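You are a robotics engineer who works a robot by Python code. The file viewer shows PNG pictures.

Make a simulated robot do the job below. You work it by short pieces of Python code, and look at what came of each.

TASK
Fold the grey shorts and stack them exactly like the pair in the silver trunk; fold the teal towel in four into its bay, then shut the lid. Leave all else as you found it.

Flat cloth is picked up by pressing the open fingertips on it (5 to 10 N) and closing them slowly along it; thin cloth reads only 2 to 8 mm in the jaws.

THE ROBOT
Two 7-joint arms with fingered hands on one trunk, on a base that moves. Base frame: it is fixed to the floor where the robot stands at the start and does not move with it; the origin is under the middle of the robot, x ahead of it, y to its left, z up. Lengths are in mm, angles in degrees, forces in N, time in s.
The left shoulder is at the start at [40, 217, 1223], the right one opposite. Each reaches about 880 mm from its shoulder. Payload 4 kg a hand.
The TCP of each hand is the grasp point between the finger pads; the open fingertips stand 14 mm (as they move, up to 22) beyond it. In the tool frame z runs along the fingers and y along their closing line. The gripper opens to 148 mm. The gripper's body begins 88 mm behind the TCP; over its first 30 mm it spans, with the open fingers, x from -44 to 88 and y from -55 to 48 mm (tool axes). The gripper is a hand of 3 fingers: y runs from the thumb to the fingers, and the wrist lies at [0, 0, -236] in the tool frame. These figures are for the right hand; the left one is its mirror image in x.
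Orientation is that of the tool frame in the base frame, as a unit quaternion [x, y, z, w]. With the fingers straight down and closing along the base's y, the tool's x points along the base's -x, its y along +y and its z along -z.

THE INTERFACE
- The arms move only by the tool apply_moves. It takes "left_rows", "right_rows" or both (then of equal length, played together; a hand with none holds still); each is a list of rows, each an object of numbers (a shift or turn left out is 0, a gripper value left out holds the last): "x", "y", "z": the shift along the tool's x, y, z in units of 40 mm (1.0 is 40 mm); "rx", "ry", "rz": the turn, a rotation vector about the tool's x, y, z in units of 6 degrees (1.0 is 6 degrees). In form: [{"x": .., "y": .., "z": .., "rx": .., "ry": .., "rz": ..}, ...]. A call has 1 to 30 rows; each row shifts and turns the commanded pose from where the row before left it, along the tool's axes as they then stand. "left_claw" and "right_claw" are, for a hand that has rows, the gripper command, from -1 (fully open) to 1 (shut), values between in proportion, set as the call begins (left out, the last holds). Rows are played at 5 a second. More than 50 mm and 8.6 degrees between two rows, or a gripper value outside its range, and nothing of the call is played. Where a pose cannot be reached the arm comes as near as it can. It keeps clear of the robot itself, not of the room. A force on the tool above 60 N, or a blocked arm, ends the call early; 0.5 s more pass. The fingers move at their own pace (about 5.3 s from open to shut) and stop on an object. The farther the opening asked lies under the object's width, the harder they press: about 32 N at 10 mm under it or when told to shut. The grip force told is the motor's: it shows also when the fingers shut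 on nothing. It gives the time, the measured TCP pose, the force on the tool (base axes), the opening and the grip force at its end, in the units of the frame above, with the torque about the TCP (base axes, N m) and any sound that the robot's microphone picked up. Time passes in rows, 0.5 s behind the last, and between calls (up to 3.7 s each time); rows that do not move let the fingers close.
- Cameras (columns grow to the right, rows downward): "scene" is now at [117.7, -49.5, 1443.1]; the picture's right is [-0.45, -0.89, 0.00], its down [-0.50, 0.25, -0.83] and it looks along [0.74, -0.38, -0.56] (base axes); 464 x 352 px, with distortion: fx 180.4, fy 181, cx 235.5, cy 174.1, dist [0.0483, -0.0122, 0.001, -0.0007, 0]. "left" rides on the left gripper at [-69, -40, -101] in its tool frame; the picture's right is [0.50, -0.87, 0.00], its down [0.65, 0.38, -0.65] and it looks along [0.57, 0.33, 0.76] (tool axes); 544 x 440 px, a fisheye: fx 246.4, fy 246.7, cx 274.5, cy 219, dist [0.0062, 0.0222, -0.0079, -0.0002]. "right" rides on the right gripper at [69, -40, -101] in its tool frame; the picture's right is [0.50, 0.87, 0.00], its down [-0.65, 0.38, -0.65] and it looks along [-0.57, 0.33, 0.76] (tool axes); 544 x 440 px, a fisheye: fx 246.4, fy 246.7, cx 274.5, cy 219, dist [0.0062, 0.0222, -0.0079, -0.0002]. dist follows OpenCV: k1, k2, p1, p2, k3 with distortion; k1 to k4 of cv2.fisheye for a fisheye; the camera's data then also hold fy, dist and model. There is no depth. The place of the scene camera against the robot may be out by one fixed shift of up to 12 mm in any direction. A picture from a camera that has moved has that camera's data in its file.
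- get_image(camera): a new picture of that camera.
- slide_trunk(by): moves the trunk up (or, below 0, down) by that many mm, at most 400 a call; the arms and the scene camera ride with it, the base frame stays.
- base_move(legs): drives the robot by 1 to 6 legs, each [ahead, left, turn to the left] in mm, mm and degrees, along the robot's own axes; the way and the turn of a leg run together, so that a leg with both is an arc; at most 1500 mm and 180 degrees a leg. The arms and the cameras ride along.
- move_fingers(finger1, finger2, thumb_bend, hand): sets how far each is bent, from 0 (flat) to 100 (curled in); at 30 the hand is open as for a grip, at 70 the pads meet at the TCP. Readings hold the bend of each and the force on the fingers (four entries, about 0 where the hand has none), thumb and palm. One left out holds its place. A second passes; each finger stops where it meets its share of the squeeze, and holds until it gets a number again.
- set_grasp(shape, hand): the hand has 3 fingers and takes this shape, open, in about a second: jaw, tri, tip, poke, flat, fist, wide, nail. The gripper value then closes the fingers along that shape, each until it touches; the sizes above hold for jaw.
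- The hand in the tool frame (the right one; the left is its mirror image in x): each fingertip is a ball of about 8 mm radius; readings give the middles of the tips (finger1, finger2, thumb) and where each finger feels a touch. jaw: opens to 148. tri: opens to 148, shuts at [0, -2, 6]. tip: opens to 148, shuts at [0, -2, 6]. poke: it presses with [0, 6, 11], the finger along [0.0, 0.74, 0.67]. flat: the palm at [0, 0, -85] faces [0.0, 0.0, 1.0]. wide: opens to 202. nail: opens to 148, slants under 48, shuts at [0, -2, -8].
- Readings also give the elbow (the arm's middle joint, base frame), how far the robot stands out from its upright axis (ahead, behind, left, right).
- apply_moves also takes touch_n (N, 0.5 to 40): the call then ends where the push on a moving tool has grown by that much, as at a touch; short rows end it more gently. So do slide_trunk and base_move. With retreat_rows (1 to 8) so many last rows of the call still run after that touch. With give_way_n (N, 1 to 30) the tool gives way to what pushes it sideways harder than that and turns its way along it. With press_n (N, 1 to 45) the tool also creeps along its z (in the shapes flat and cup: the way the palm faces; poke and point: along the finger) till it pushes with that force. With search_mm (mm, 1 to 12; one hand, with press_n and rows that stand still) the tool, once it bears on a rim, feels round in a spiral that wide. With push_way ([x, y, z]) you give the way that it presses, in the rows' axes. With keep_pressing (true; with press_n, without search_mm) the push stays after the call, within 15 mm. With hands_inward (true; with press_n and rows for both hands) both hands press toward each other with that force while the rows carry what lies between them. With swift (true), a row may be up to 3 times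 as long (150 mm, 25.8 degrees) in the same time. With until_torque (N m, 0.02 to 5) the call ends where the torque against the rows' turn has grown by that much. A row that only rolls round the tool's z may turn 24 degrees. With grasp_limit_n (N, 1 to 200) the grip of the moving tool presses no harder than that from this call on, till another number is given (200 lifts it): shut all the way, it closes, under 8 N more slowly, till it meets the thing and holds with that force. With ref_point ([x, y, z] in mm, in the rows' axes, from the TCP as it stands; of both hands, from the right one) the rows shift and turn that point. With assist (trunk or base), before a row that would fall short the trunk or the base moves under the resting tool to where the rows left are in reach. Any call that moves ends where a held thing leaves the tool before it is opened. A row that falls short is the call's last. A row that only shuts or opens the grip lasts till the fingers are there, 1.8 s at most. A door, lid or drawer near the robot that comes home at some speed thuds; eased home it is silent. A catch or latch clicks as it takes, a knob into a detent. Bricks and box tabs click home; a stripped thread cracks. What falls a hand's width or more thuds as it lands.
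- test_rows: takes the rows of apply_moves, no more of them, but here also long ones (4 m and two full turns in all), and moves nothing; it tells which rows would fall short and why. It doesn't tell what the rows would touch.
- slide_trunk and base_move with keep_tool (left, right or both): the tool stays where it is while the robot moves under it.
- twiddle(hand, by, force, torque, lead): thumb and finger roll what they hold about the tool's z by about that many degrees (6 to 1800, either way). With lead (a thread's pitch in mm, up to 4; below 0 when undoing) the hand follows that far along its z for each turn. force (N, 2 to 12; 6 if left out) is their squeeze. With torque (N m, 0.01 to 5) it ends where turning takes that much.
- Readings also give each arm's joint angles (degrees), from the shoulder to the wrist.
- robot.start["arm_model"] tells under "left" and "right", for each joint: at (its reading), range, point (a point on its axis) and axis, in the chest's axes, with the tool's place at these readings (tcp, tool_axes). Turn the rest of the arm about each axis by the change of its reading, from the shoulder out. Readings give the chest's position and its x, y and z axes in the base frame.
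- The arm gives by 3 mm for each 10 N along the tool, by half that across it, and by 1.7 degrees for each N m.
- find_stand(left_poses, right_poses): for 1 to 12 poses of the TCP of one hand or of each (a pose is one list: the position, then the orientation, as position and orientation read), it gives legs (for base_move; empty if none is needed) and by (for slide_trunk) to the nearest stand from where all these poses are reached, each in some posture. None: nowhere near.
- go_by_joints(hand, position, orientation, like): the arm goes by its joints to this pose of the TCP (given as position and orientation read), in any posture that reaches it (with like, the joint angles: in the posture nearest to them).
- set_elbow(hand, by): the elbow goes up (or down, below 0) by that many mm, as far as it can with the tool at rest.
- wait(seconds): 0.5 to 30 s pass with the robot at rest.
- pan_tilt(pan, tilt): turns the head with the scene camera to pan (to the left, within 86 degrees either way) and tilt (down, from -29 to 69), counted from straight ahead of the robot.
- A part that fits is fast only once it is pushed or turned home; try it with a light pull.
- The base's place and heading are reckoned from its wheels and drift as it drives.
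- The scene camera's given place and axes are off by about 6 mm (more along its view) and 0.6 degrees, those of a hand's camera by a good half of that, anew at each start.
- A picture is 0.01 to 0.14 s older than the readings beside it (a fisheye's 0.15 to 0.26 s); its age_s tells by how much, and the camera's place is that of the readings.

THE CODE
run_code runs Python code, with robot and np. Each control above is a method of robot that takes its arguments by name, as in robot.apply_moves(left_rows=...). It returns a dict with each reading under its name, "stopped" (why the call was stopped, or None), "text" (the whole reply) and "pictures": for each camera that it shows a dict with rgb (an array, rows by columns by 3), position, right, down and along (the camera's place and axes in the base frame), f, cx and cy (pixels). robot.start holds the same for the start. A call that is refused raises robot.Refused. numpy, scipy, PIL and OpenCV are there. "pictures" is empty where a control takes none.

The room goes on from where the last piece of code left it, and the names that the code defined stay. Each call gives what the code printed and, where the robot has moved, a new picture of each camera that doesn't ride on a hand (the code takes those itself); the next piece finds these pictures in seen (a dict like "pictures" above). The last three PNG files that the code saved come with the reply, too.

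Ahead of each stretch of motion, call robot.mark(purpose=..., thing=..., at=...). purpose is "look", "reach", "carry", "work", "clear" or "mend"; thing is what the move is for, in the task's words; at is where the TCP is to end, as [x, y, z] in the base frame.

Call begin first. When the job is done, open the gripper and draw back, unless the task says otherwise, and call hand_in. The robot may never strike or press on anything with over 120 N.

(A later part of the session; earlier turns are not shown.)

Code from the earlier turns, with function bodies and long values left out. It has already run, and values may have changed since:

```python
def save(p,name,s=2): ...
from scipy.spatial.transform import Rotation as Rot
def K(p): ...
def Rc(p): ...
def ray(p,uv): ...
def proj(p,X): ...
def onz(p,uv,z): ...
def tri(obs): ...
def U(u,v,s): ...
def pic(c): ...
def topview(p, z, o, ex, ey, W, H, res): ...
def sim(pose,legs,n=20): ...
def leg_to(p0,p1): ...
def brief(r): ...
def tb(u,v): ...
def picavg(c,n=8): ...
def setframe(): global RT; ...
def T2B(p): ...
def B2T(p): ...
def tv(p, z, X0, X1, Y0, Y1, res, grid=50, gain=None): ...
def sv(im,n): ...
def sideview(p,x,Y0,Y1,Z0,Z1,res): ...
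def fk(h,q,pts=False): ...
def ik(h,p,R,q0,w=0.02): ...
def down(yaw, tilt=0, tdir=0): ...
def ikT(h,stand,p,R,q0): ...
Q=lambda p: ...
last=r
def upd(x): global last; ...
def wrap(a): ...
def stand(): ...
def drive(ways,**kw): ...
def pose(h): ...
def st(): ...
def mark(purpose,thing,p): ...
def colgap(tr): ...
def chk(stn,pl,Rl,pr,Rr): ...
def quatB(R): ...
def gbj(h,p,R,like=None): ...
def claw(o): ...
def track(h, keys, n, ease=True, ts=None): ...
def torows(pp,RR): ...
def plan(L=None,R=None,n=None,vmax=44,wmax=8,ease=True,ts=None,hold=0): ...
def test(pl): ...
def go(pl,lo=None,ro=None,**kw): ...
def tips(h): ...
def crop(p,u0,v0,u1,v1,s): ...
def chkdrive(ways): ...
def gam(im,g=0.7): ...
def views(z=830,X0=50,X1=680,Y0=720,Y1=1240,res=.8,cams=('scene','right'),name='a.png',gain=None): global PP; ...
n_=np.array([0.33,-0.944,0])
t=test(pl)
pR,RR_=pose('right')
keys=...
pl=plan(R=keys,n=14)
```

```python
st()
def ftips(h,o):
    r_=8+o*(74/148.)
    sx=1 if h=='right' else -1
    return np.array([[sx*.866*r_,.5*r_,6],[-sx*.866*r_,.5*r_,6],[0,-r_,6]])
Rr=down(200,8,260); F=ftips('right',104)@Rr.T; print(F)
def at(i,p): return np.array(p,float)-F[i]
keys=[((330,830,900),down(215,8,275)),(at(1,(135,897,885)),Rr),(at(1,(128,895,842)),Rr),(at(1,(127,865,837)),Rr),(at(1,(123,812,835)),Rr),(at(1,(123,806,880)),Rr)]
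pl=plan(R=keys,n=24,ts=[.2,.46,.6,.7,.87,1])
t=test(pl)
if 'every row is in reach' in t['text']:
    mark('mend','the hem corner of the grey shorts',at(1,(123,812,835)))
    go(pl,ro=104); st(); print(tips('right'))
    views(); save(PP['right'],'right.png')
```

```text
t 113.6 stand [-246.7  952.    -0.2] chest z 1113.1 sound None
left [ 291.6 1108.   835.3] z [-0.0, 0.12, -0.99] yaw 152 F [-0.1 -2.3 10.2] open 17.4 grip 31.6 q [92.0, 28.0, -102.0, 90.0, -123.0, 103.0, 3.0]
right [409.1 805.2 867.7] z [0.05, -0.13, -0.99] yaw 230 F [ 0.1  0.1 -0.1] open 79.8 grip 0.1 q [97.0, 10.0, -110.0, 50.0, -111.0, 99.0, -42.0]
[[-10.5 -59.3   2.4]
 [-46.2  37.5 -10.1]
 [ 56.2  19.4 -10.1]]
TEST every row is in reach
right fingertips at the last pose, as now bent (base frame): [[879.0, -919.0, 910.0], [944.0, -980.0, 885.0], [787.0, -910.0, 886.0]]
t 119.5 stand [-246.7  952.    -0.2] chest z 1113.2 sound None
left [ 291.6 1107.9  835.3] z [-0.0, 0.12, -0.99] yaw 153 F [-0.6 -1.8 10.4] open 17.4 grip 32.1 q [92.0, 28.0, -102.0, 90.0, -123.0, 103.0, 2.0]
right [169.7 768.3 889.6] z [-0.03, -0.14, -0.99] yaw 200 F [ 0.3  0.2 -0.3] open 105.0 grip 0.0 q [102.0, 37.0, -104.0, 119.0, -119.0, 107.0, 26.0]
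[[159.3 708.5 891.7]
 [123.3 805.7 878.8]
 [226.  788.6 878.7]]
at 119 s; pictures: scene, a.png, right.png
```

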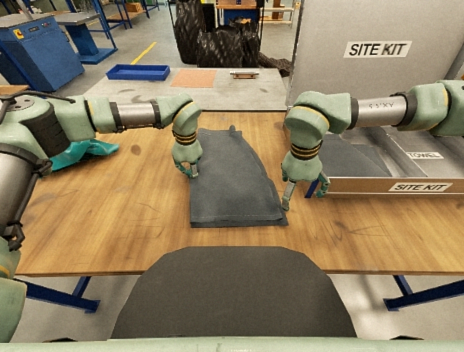

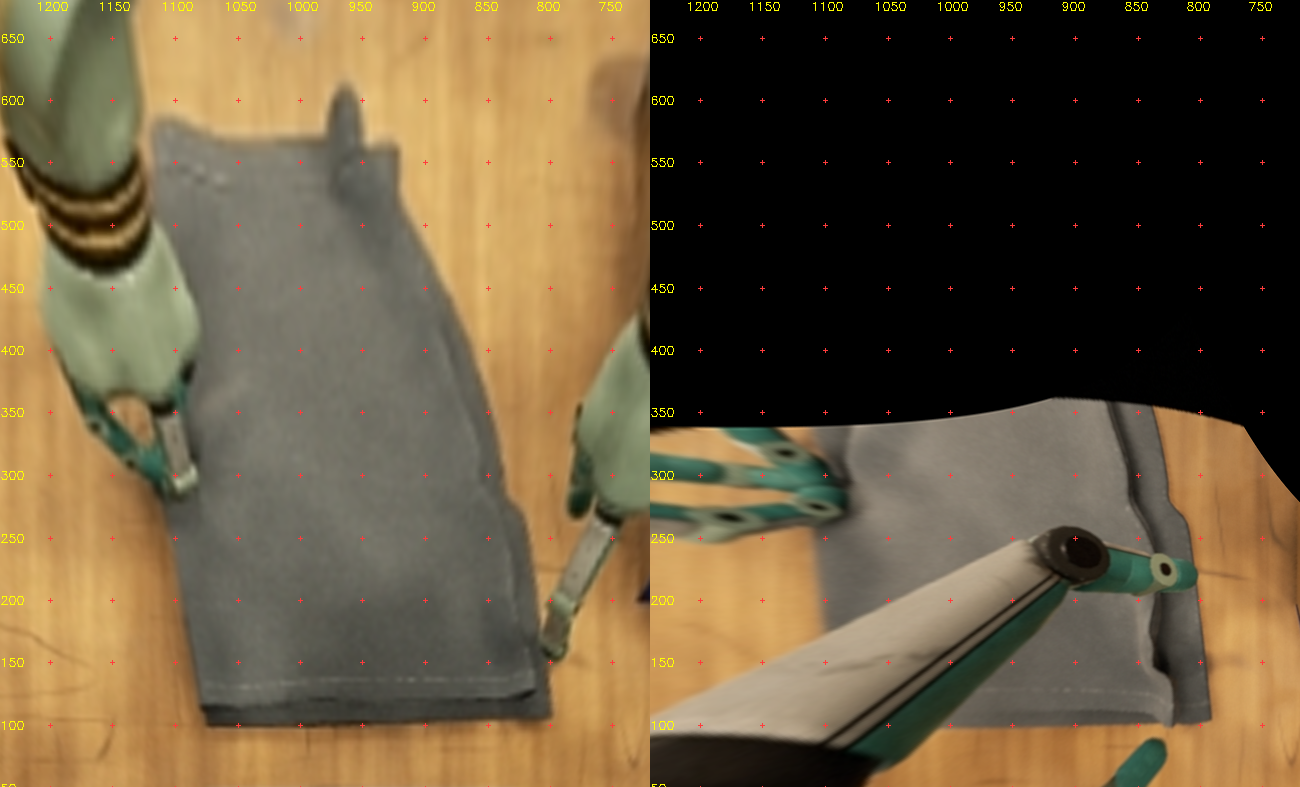

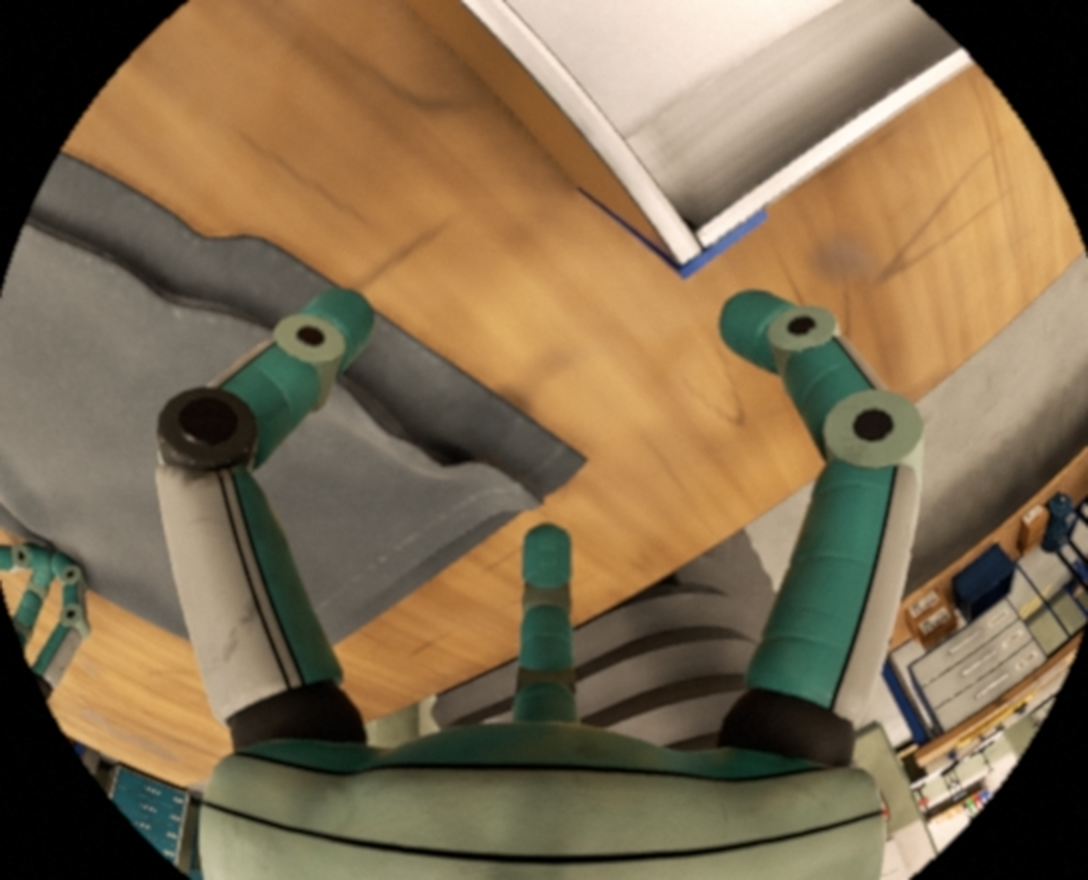

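```python
import datetime; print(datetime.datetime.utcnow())
Rr=down(245,50,18); F=ftips('right',70)@Rr.T; print(F)
keys=[((300,810,930),down(215,15,0)),(at(1,(500,950,905)),down(240,46,18)),(at(1,(533,1000,885)),Rr),(at(1,(536,1003,843)),Rr),(at(1,(538,970,838)),Rr),(at(1,(541,915,835)),Rr),(at(1,(535,905,875)),Rr)]
pl=plan(R=keys,n=28,ts=[.2,.43,.55,.66,.75,.89,1])
t=test(pl)
if 'every row is in reach' in t['text']:
    mark('mend','the waist corner of the grey shorts',at(1,(541,915,835)))
    go(pl,ro=70); st(); print(tips('right'))
    views(); save(PP['right'],'right.png')
```

```text
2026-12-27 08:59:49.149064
[[ 24.8 -35.2   5.8]
 [-24.2   2.3 -36. ]
 [ 12.6  37.2  18.6]]
TEST every row is in reach
right fingertips at the last pose, as now bent (base frame): [[457.0, -875.0, 923.0], [509.0, -943.0, 864.0], [448.0, -976.0, 941.0]]
Traceback (most recent call last):
  File "code49", line 9, in <module>
    go(pl,ro=70); st(); print(tips('right'))
    ~~^^^^^^^^^^
  File "code22", line 40, in go
    x=upd(robot.apply_moves(**pl,**kw)); return x
          ~~~~~~~~~~~~~~~~~^^^^^^^^^^^
Refused: row 9 steps farther than a row can; nothing moved
at 119 s; pictures: scene
```

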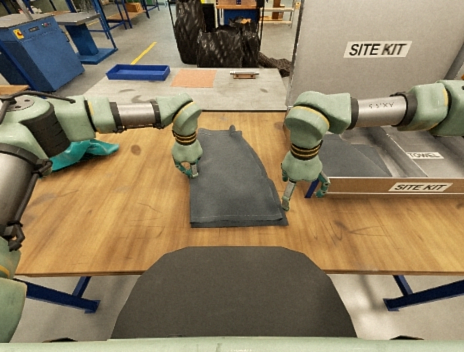

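```python
def rowmax(pl):
    return {k:(round(max(40*np.linalg.norm([w.get('x',0),w.get('y',0),w.get('z',0)]) for w in v),1),round(max(6*np.linalg.norm([w.get('rx',0),w.get('ry',0),w.get('rz',0)]) for w in v),1)) for k,v in pl.items()}
def ok(pl):
    m=rowmax(pl); t=robot.test_rows(**pl); good='every row is in reach' in t['text'] and all(a<=50 and b<=8.6 for a,b in m.values())
    print('rows',{k:len(v) for k,v in pl.items()},m,'' if good else t['text']); return good
pl=plan(R=keys,n=30,ts=[.2,.5,.62,.71,.79,.91,1],ease=False)
if ok(pl):
    go(pl,ro=70); st(); print(tips('right'))
    views(); save(PP['right'],'right.png')
```

```text
rows {'right_rows': 30} {'right_rows': (np.float64(33.3), np.float64(4.4))} 
t 126.8 stand [-246.7  952.    -0.2] chest z 1113.2 sound None
left [ 291.3 1108.   835.2] z [-0.0, 0.12, -0.99] yaw 152 F [-1.1 -2.4 11.4] open 17.4 grip 32.2 q [92.0, 28.0, -102.0, 90.0, -123.0, 103.0, 2.0]
right [560.1 902.1 913.5] z [0.73, 0.24, -0.64] yaw 257 F [ 0.9 -0.6  1.5] open 69.9 grip 0.1 q [87.0, 12.0, -93.0, 53.0, -130.0, 47.0, -21.0]
[[584.4 866.2 918.6]
 [535.5 903.5 878.2]
 [572.6 939.6 932.1]]
at 127 s; pictures: scene, a.png, right.png
```

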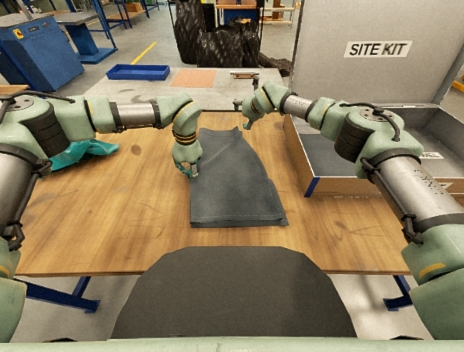

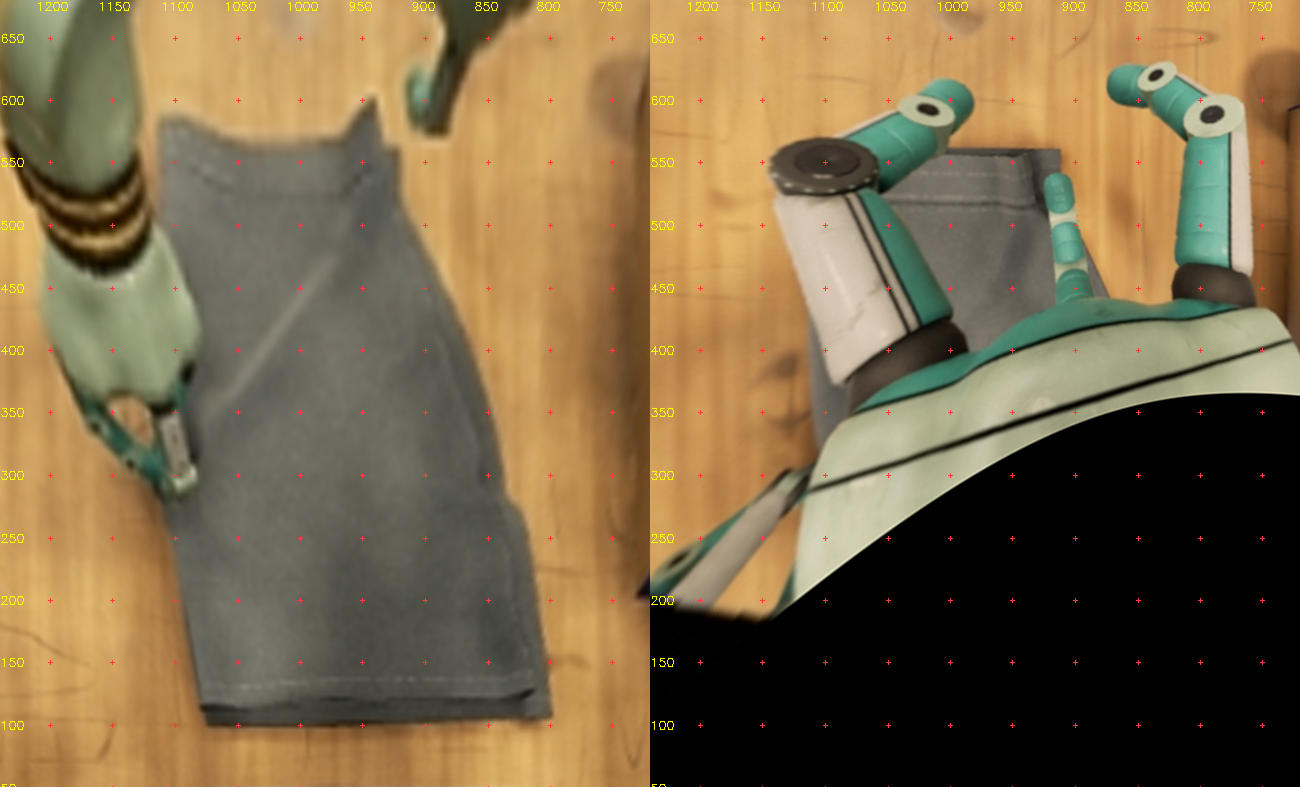

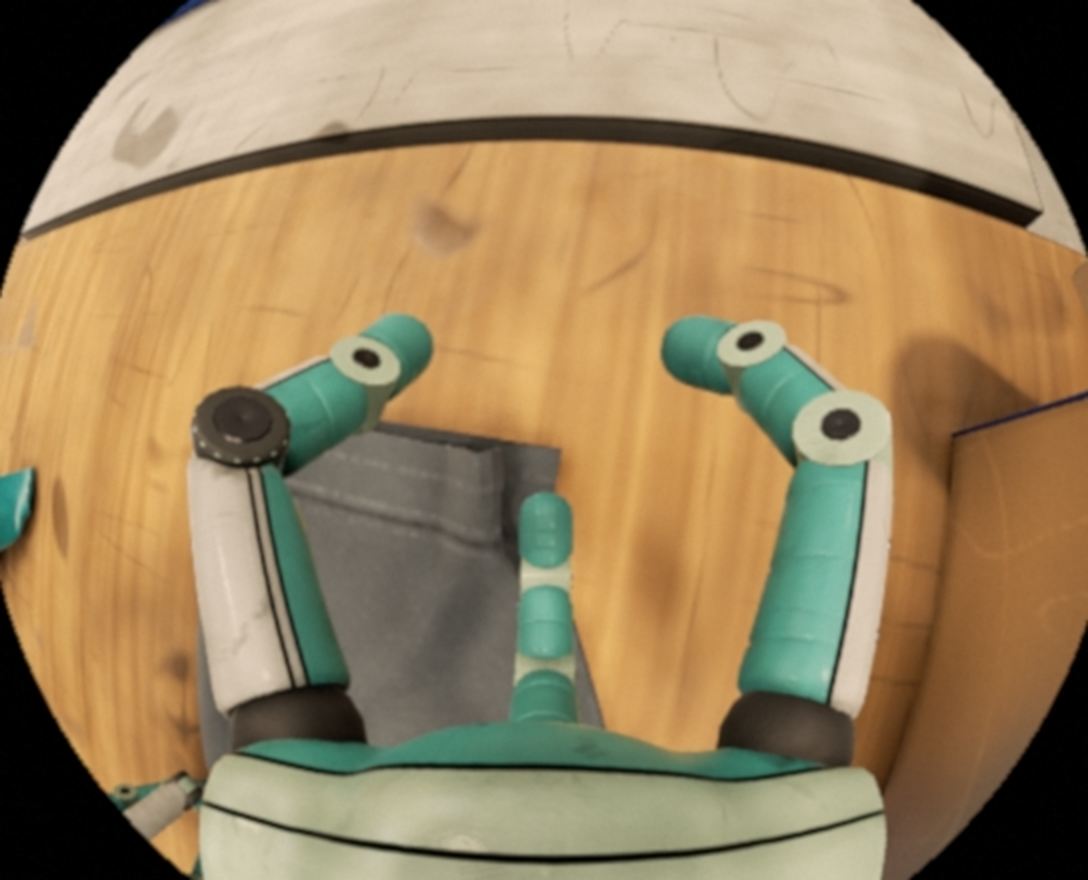

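```python
pL,RL=pose('left')
mark('reach','the cross-fold line of the grey shorts',[244,880,840])
upd(robot.move_fingers(hand='right',finger1=67,finger2=67,thumb_bend=24))
Rv=down(180)
pl=plan(L=[(pL+[0,0,30],None),((260,1080,875),down(170,2,92))],R=[((480,885,925),down(235,35,10)),((330,875,900),down(195,10,0))],n=10)
if ok(pl):
    go(pl)
    upd(robot.move_fingers(hand='left',finger1=67,finger2=67,thumb_bend=24))
    pl=plan(L=[((244,1066,866),Rv)],R=[((244,880,866),Rv)],n=7,hold=8)
    if ok(pl): go(pl)
    st(); print(tips('left'),tips('right'),last['left_bend'],last['right_bend'])
    views(cams=('scene','left','right'),res=1.1)
```

```text
rows {'left_rows': 10, 'right_rows': 10} {'left_rows': (np.float64(12.6), np.float64(3.1)), 'right_rows': (np.float64(29.9), np.float64(8.1))} 
rows {'left_rows': 15, 'right_rows': 15} {'left_rows': (np.float64(4.1), np.float64(1.9)), 'right_rows': (np.float64(16.7), np.float64(3.3))} 
t 135.6 stand [-246.7  952.    -0.2] chest z 1113.1 sound None
left [ 244.3 1065.8  865.6] z [0.0, 0.0, -1.0] yaw 180 F [ 0.4 -0.2  0.3] open 85.3 grip 0.0 q [90.0, 30.0, -92.0, 102.0, -124.0, 107.0, 39.0]
right [244.3 880.  865.4] z [-0.0, -0.0, -1.0] yaw 180 F [ 0.1 -0.2 -0.1] open 85.0 grip 0.1 q [92.0, 22.0, -95.0, 98.0, -121.0, 103.0, 44.0]
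[[ 237.2 1077.5  859.3]
 [ 237.3 1055.   859.4]
 [ 337.3 1065.5  864.7]] [[237.3 868.4 859.9]
 [237.1 892.6 859.9]
 [336.  879.9 864.1]] [67.0, 67.0, 31.0] [67.0, 67.0, 31.0]
at 136 s; pictures: scene, a.png
```

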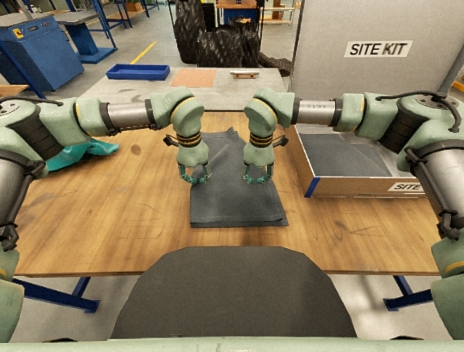

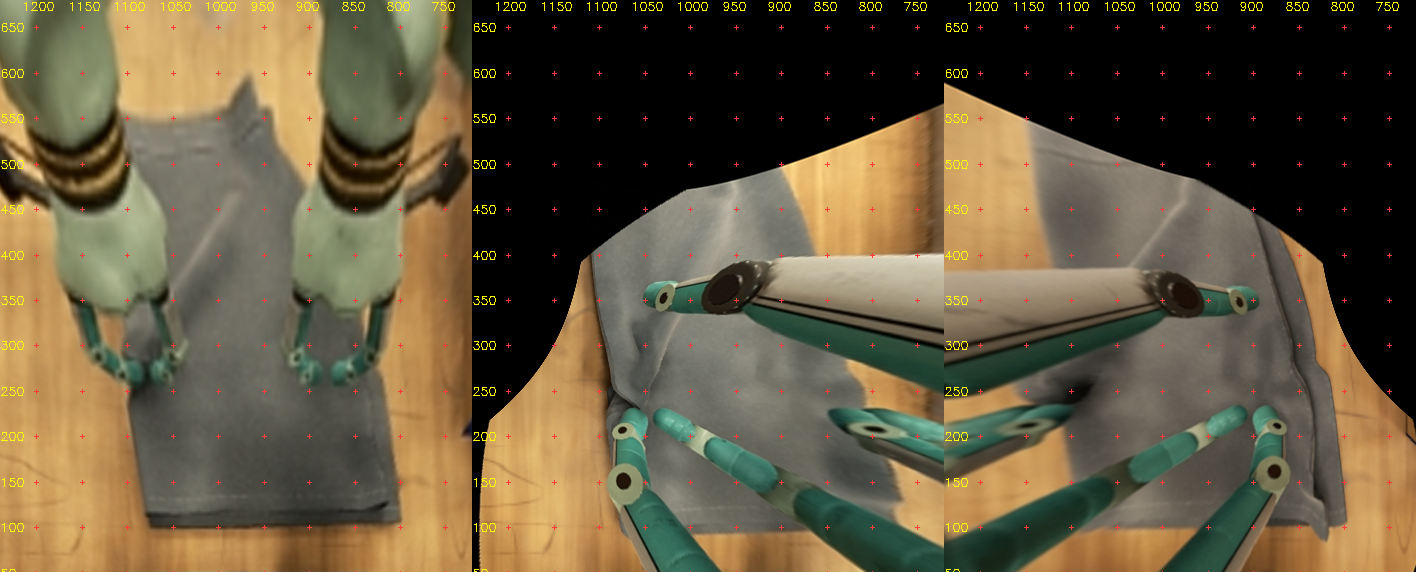

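```python
save(PP['left'],'left.png'); save(PP['right'],'right.png')
S=picavg('scene',8)
sv(tv(S,828,50,680,740,1200,.6,gain=(20,190)),'a.png')
```

```text
at 136 s; pictures: left.png, right.png, a.png
```

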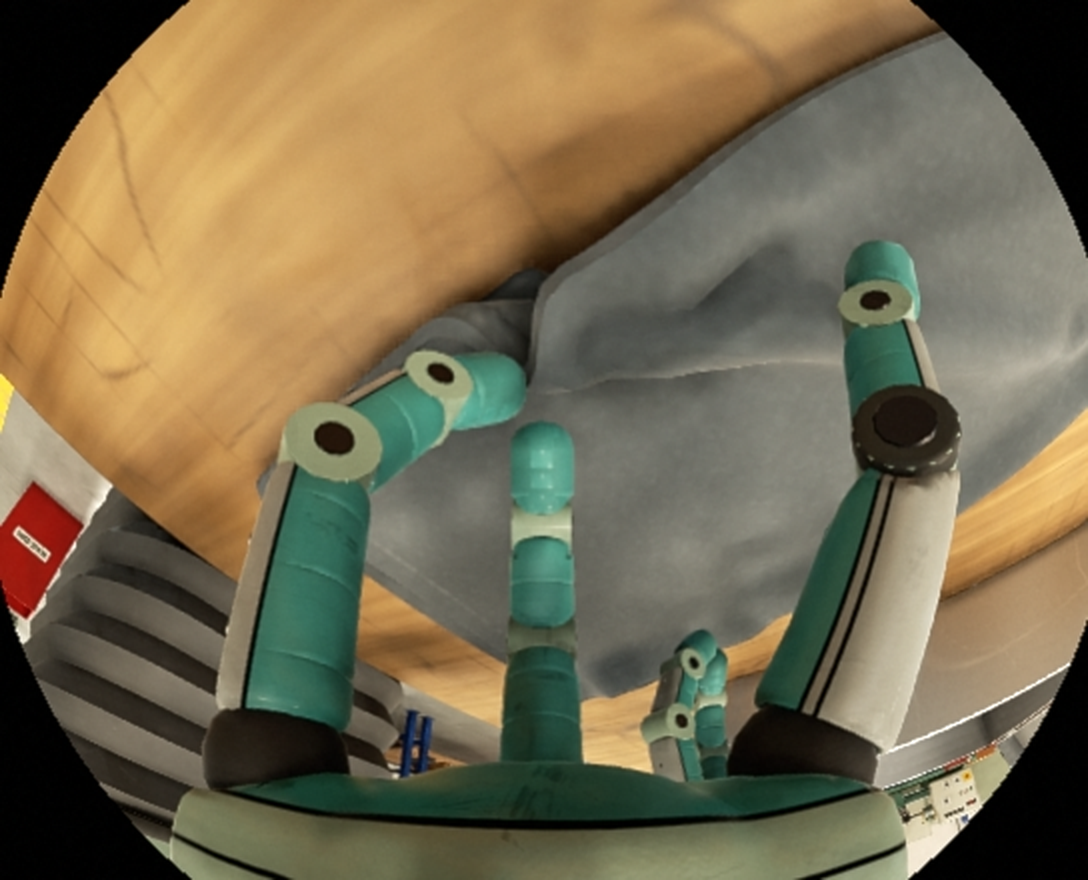

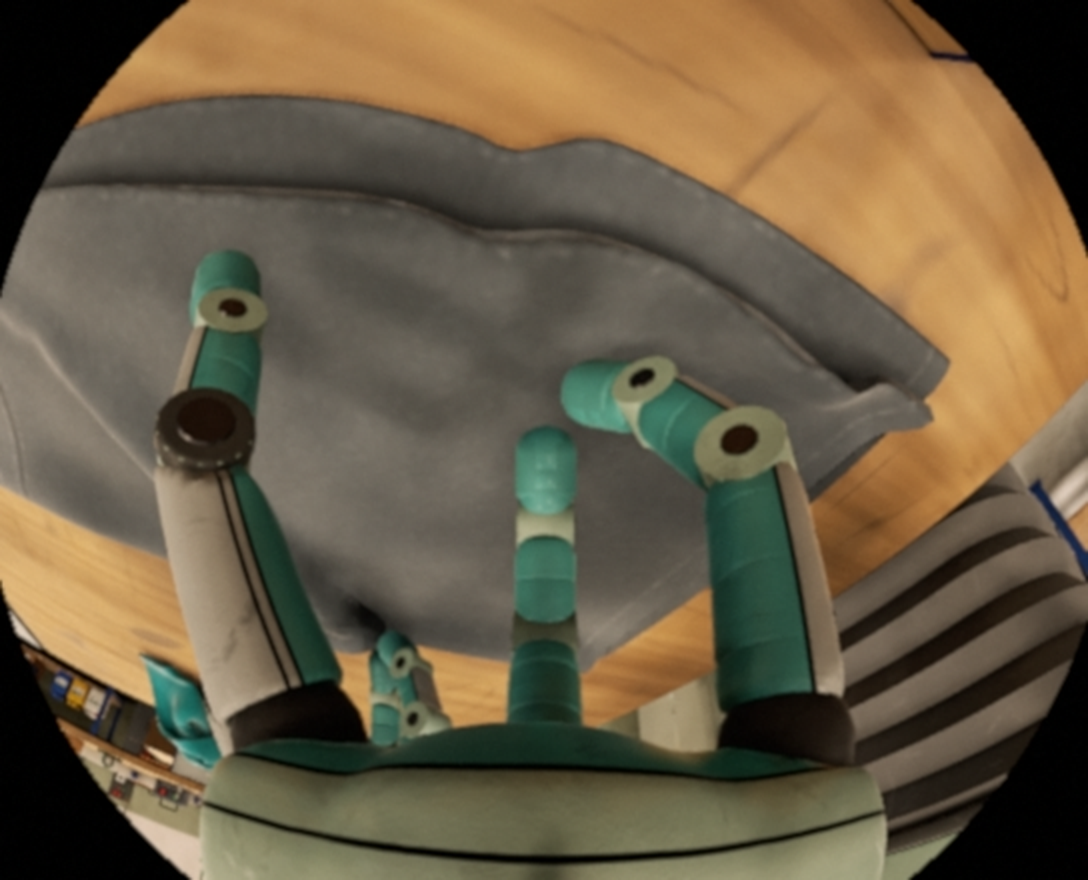

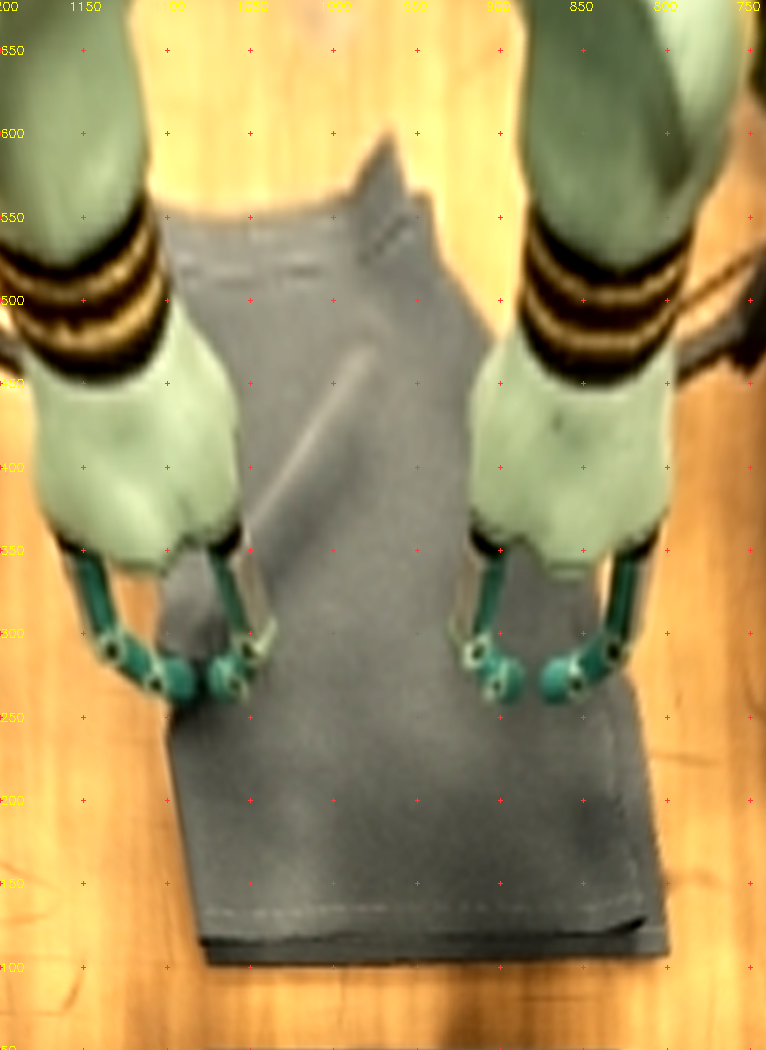

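```python
upd(robot.move_fingers(hand='left',thumb_bend=30)); upd(robot.move_fingers(hand='right',thumb_bend=30))
print(last['left_fingertips'],last['right_fingertips'])
go(plan(L=[((237,1064,852),Rv)],R=[((246,882,850),Rv)],n=3,hold=8),press_n=12); st(); print(tips('left'),tips('right'))
```

```text
[[-11.7, 7.1, 6.3], [10.8, 7.0, 6.2], [-0.6, -85.3, 4.3]] [[11.6, 6.9, 5.5], [-12.6, 7.1, 5.5], [0.4, -84.4, 4.5]]
t 139.9 stand [-246.7  952.    -0.2] chest z 1113.2 sound None
left [ 236.7 1064.   838.1] z [0.01, 0.0, -1.0] yaw 180 F [-1.3  0.9 12.3] open 76.6 grip 0.0 q [87.0, 30.0, -93.0, 103.0, -127.0, 104.0, 41.0]
right [245.8 882.3 838.3] z [0.01, 0.0, -1.0] yaw 180 F [-1.6 -1.  11.2] open 77.4 grip 0.0 q [89.0, 22.0, -96.0, 97.0, -123.0, 100.0, 44.0]
[[ 230.6 1075.6  832.6]
 [ 230.2 1053.2  833. ]
 [ 322.  1064.6  834.4]] [[240.4 871.5 833. ]
 [240.2 894.  833.2]
 [332.  883.3 834.5]]
at 140 s; pictures: scene
```

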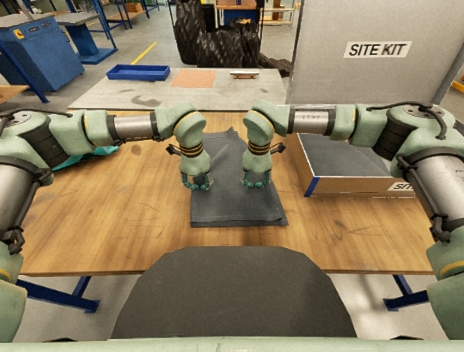

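```python
pL,RL=pose('left');pR,RR_=pose('right')
Rt=Rot.from_euler('y',1.1,degrees=True).as_matrix()
print((Rt@np.array([85,0,0.])))
go(plan(L=[(pL,Rt@RL)],R=[(pR,Rt@RR_)],n=1,hold=3),press_n=13)
print(np.array(last['left_wrist_torque'])@RT*1000,np.array(last['right_wrist_torque'])@RT*1000); st()
mark('work','fold the grey shorts across',pR)
upd(robot.move_fingers(hand='right',thumb_bend=76)); upd(robot.move_fingers(hand='left',thumb_bend=76))
upd(robot.wait(seconds=1.5))
st(); print(tips('left'),tips('right'),last['left_bend'],last['right_bend'])
L9,R9=picavg('left',2),picavg('right',2); save(L9,'left.png'); save(R9,'right.png')
```

```text
[85.   0.  -1.6]
[ 101.2 -149.2    0. ] [ -44.4 -146.   -40. ]
t 141.0 stand [-246.7  952.    -0.2] chest z 1113.3 sound None
left [ 236.8 1064.   838.1] z [-0.01, 0.0, -1.0] yaw 180 F [-0.9  1.  12. ] open 76.8 grip 0.0 q [87.0, 30.0, -93.0, 102.0, -126.0, 104.0, 40.0]
right [245.8 882.4 838.2] z [-0.01, 0.0, -1.0] yaw 180 F [-1.  -1.4 13.2] open 77.4 grip 0.1 q [89.0, 22.0, -96.0, 96.0, -122.0, 101.0, 44.0]
t 145.5 stand [-246.7  952.    -0.2] chest z 1113.3 sound None
left [ 239.9 1063.3  839.6] z [-0.0, -0.0, -1.0] yaw 180 F [ 5.2 -0.5 15. ] open 13.3 grip 0.0 q [87.0, 30.0, -93.0, 102.0, -126.0, 104.0, 40.0]
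right [247.9 882.3 839.5] z [-0.01, 0.01, -1.0] yaw 180 F [ 3.3  0.1 13.5] open 9.6 grip 0.1 q [90.0, 22.0, -96.0, 96.0, -122.0, 101.0, 43.0]
[[ 226.2 1075.1  833.7]
 [ 229.5 1052.7  834. ]
 [ 252.1 1063.2  833.5]] [[235.5 871.9 833.7]
 [236.8 894.  834.3]
 [257.1 883.4 832.7]] [65.0, 66.0, 68.0] [66.0, 66.0, 68.0]
at 146 s; pictures: scene, left.png, right.png
```

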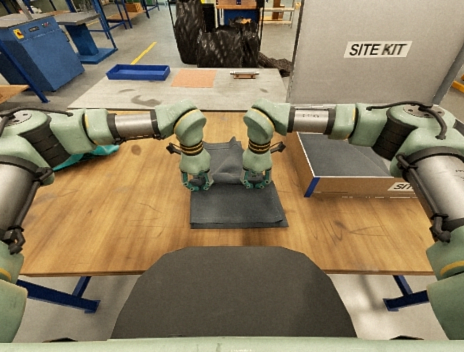

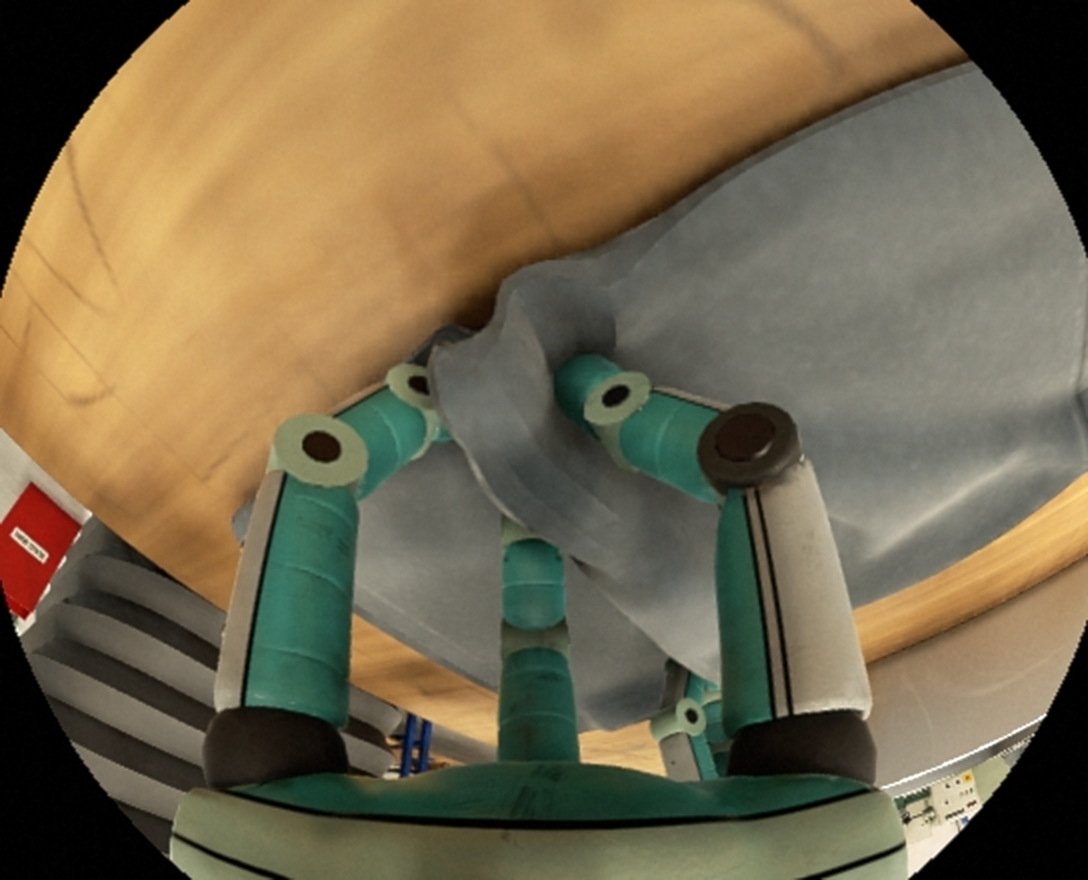

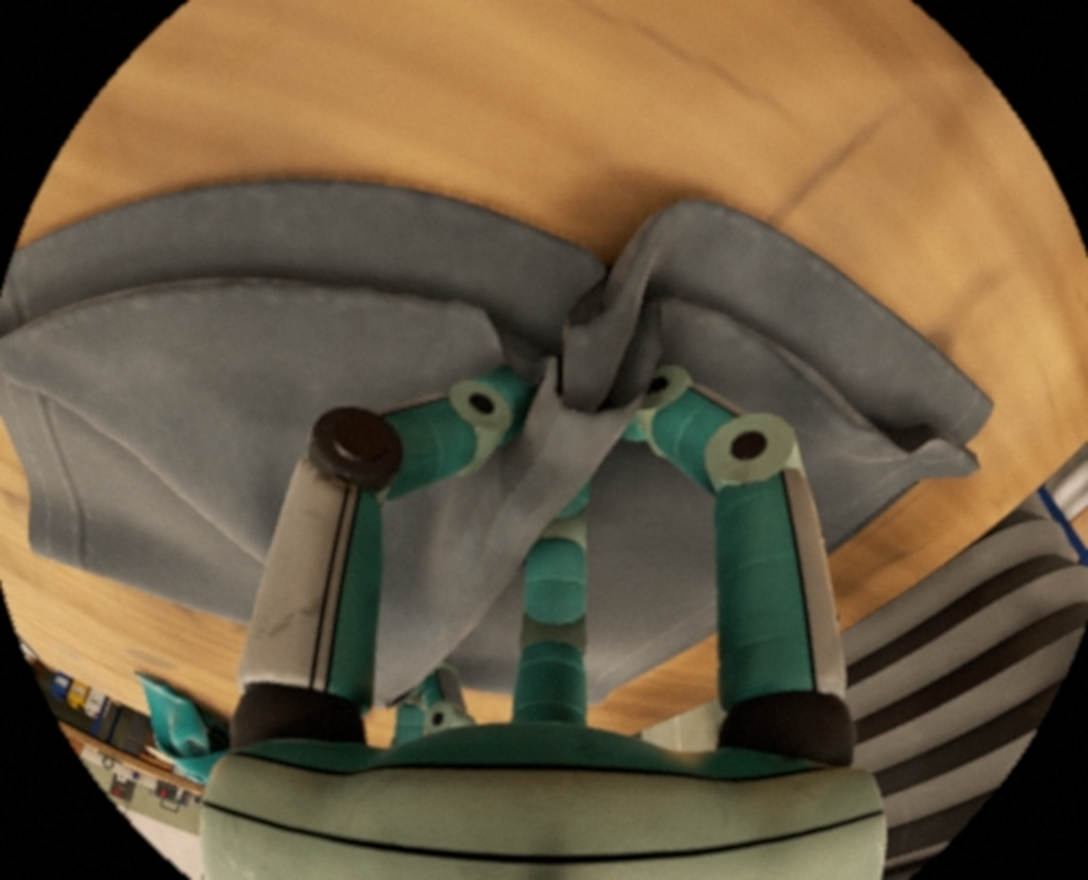

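```python
go(dict(left_rows=[{}]*5,right_rows=[{}]*5),lo=0,ro=0); st(); print(tips('left'),tips('right'),last['left_bend'],last['right_bend'])
views(cams=('scene',),res=.7,gain=(20,190))
L9,R9=picavg('left',2),picavg('right',2); save(L9,'left.png'); save(R9,'right.png')
```

```text
t 146.9 stand [-246.7  952.    -0.2] chest z 1113.2 sound None
left [ 238.5 1063.2  839. ] z [-0.01, -0.0, -1.0] yaw 180 F [ 2.2 -0.7 14.6] open 10.1 grip 32.0 q [87.0, 30.0, -93.0, 102.0, -126.0, 104.0, 40.0]
right [247.3 882.1 838.3] z [-0.01, 0.0, -1.0] yaw 180 F [ 2.   0.3 11.1] open 9.6 grip 32.1 q [89.0, 22.0, -96.0, 96.0, -122.0, 101.0, 44.0]
[[ 227.7 1070.6  835.7]
 [ 232.1 1055.6  834.9]
 [ 251.5 1063.2  832.4]] [[239.1 874.9 834.1]
 [238.2 884.4 837.6]
 [256.5 882.3 832.5]] [69.0, 70.0, 67.0] [70.0, 72.0, 68.0]
at 147 s; pictures: scene, a.png, left.png, right.png
```

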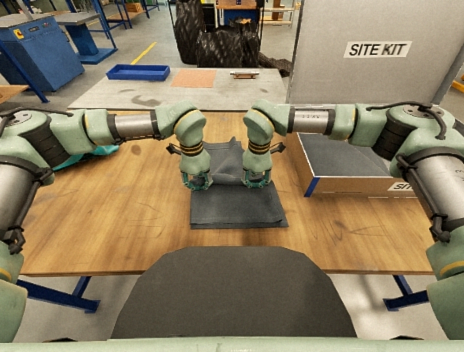

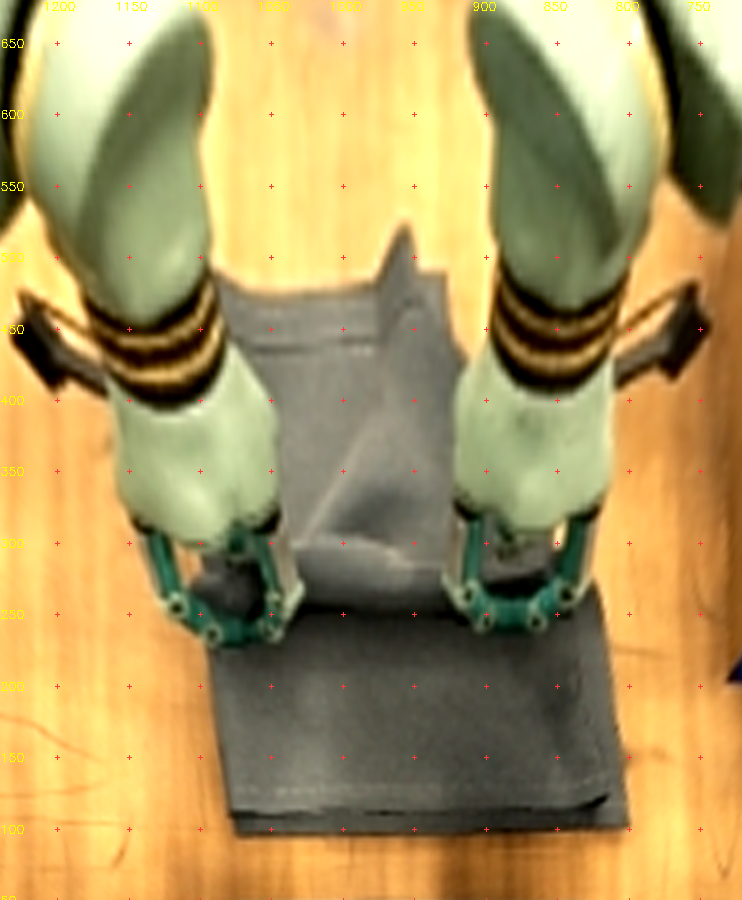

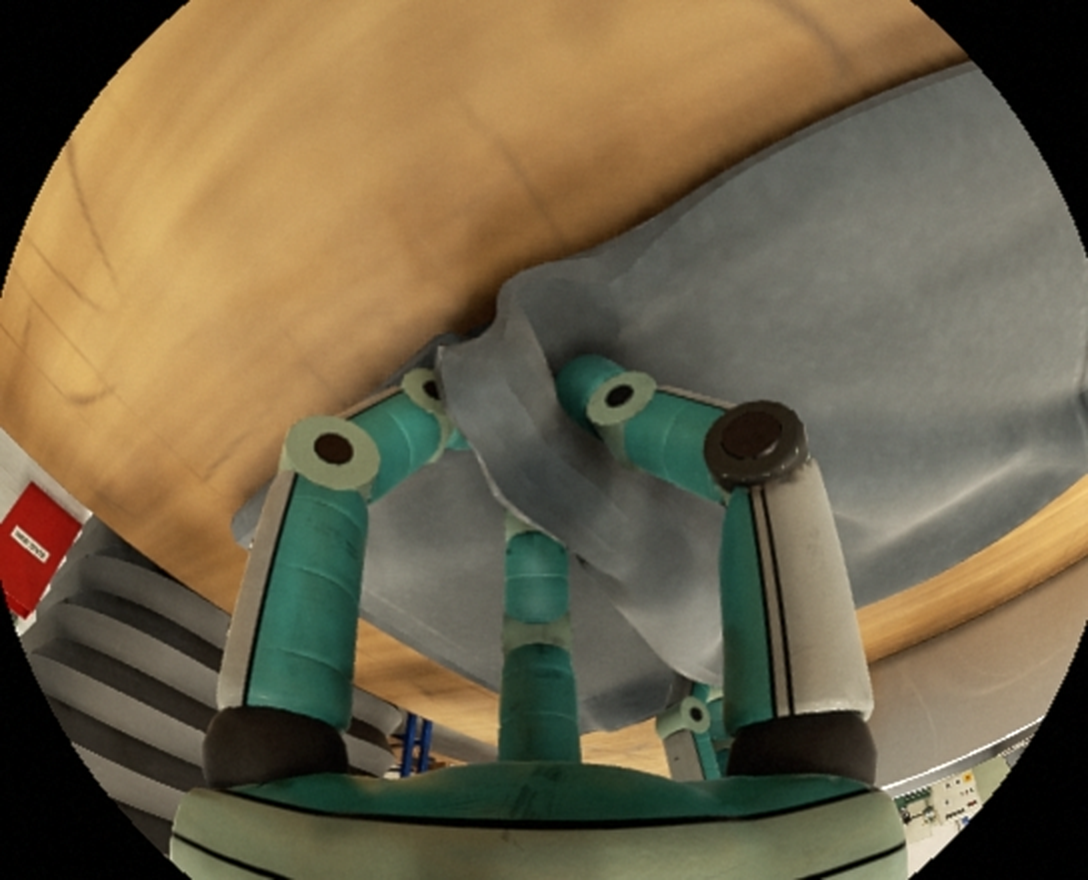

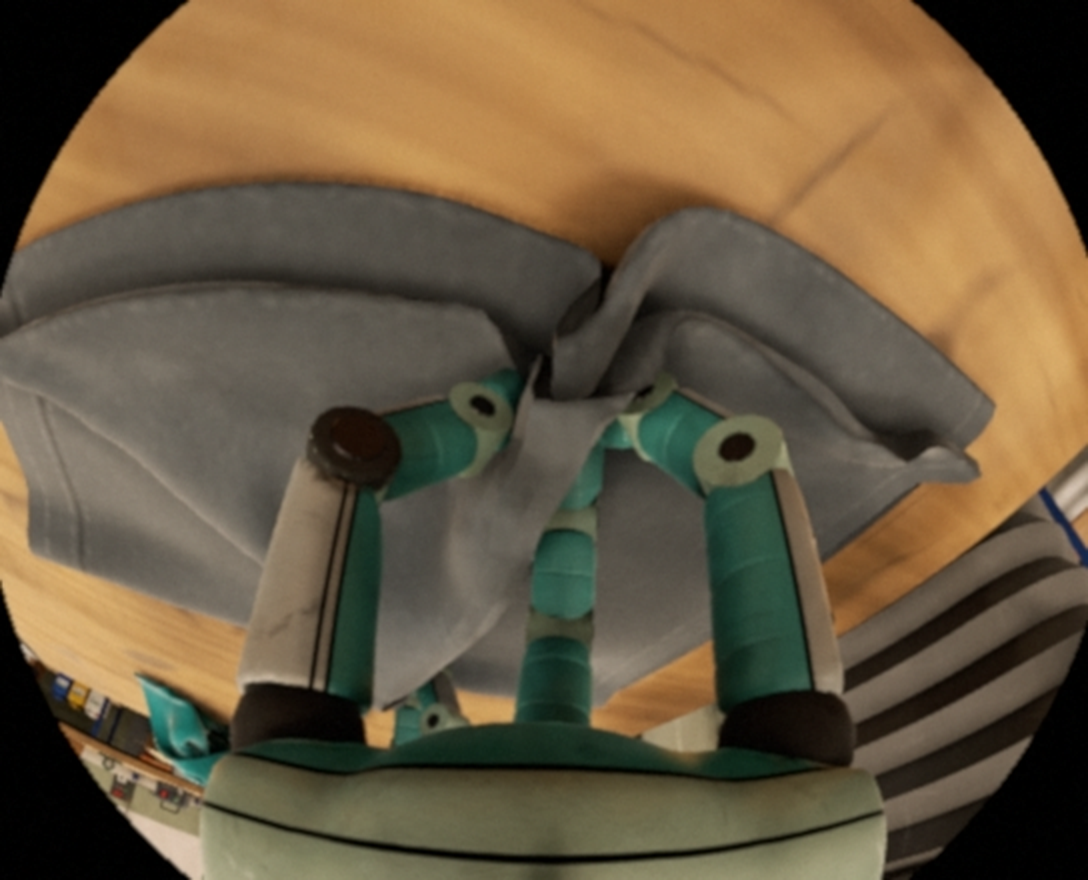

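```python
pl=plan(L=[((250,1060,940),down(180,4,0)),((300,1048,1100),down(180,14,0)),((350,1043,1195),down(180,22,0))],
        R=[((255,879,940),down(180,4,0)),((302,867,1100),down(180,14,0)),((350,862,1200),down(180,22,0))],n=16)
if ok(pl):
    mark('carry','the folded grey shorts',[317,470,855])
    go(pl); st()
    L9,R9,S9=picavg('left',2),picavg('right',2),picavg('scene',4); save(L9,'left.png'); save(R9,'right.png'); save(S9,'scene.png',3)
```

```text
rows {'left_rows': 16, 'right_rows': 16} {'left_rows': (np.float64(30.2), np.float64(2.0)), 'right_rows': (np.float64(30.5), np.float64(1.9))} 
t 150.9 stand [-246.7  952.    -0.2] chest z 1113.1 sound None
left [ 353.2 1043.7 1186.3] z [0.36, 0.0, -0.93] yaw 180 F [ 0.1 -0.8 -1.9] open 9.9 grip 31.9 q [124.0, 17.0, -92.0, 70.0, -119.0, 117.0, 14.0]
right [ 353.4  862.8 1193.1] z [0.36, -0.0, -0.93] yaw 180 F [ 0.2  0.1 -0.8] open 9.3 grip 31.9 q [126.0, 15.0, -96.0, 67.0, -115.0, 114.0, 14.0]
at 153 s; pictures: scene, left.png, right.png, scene.png
```

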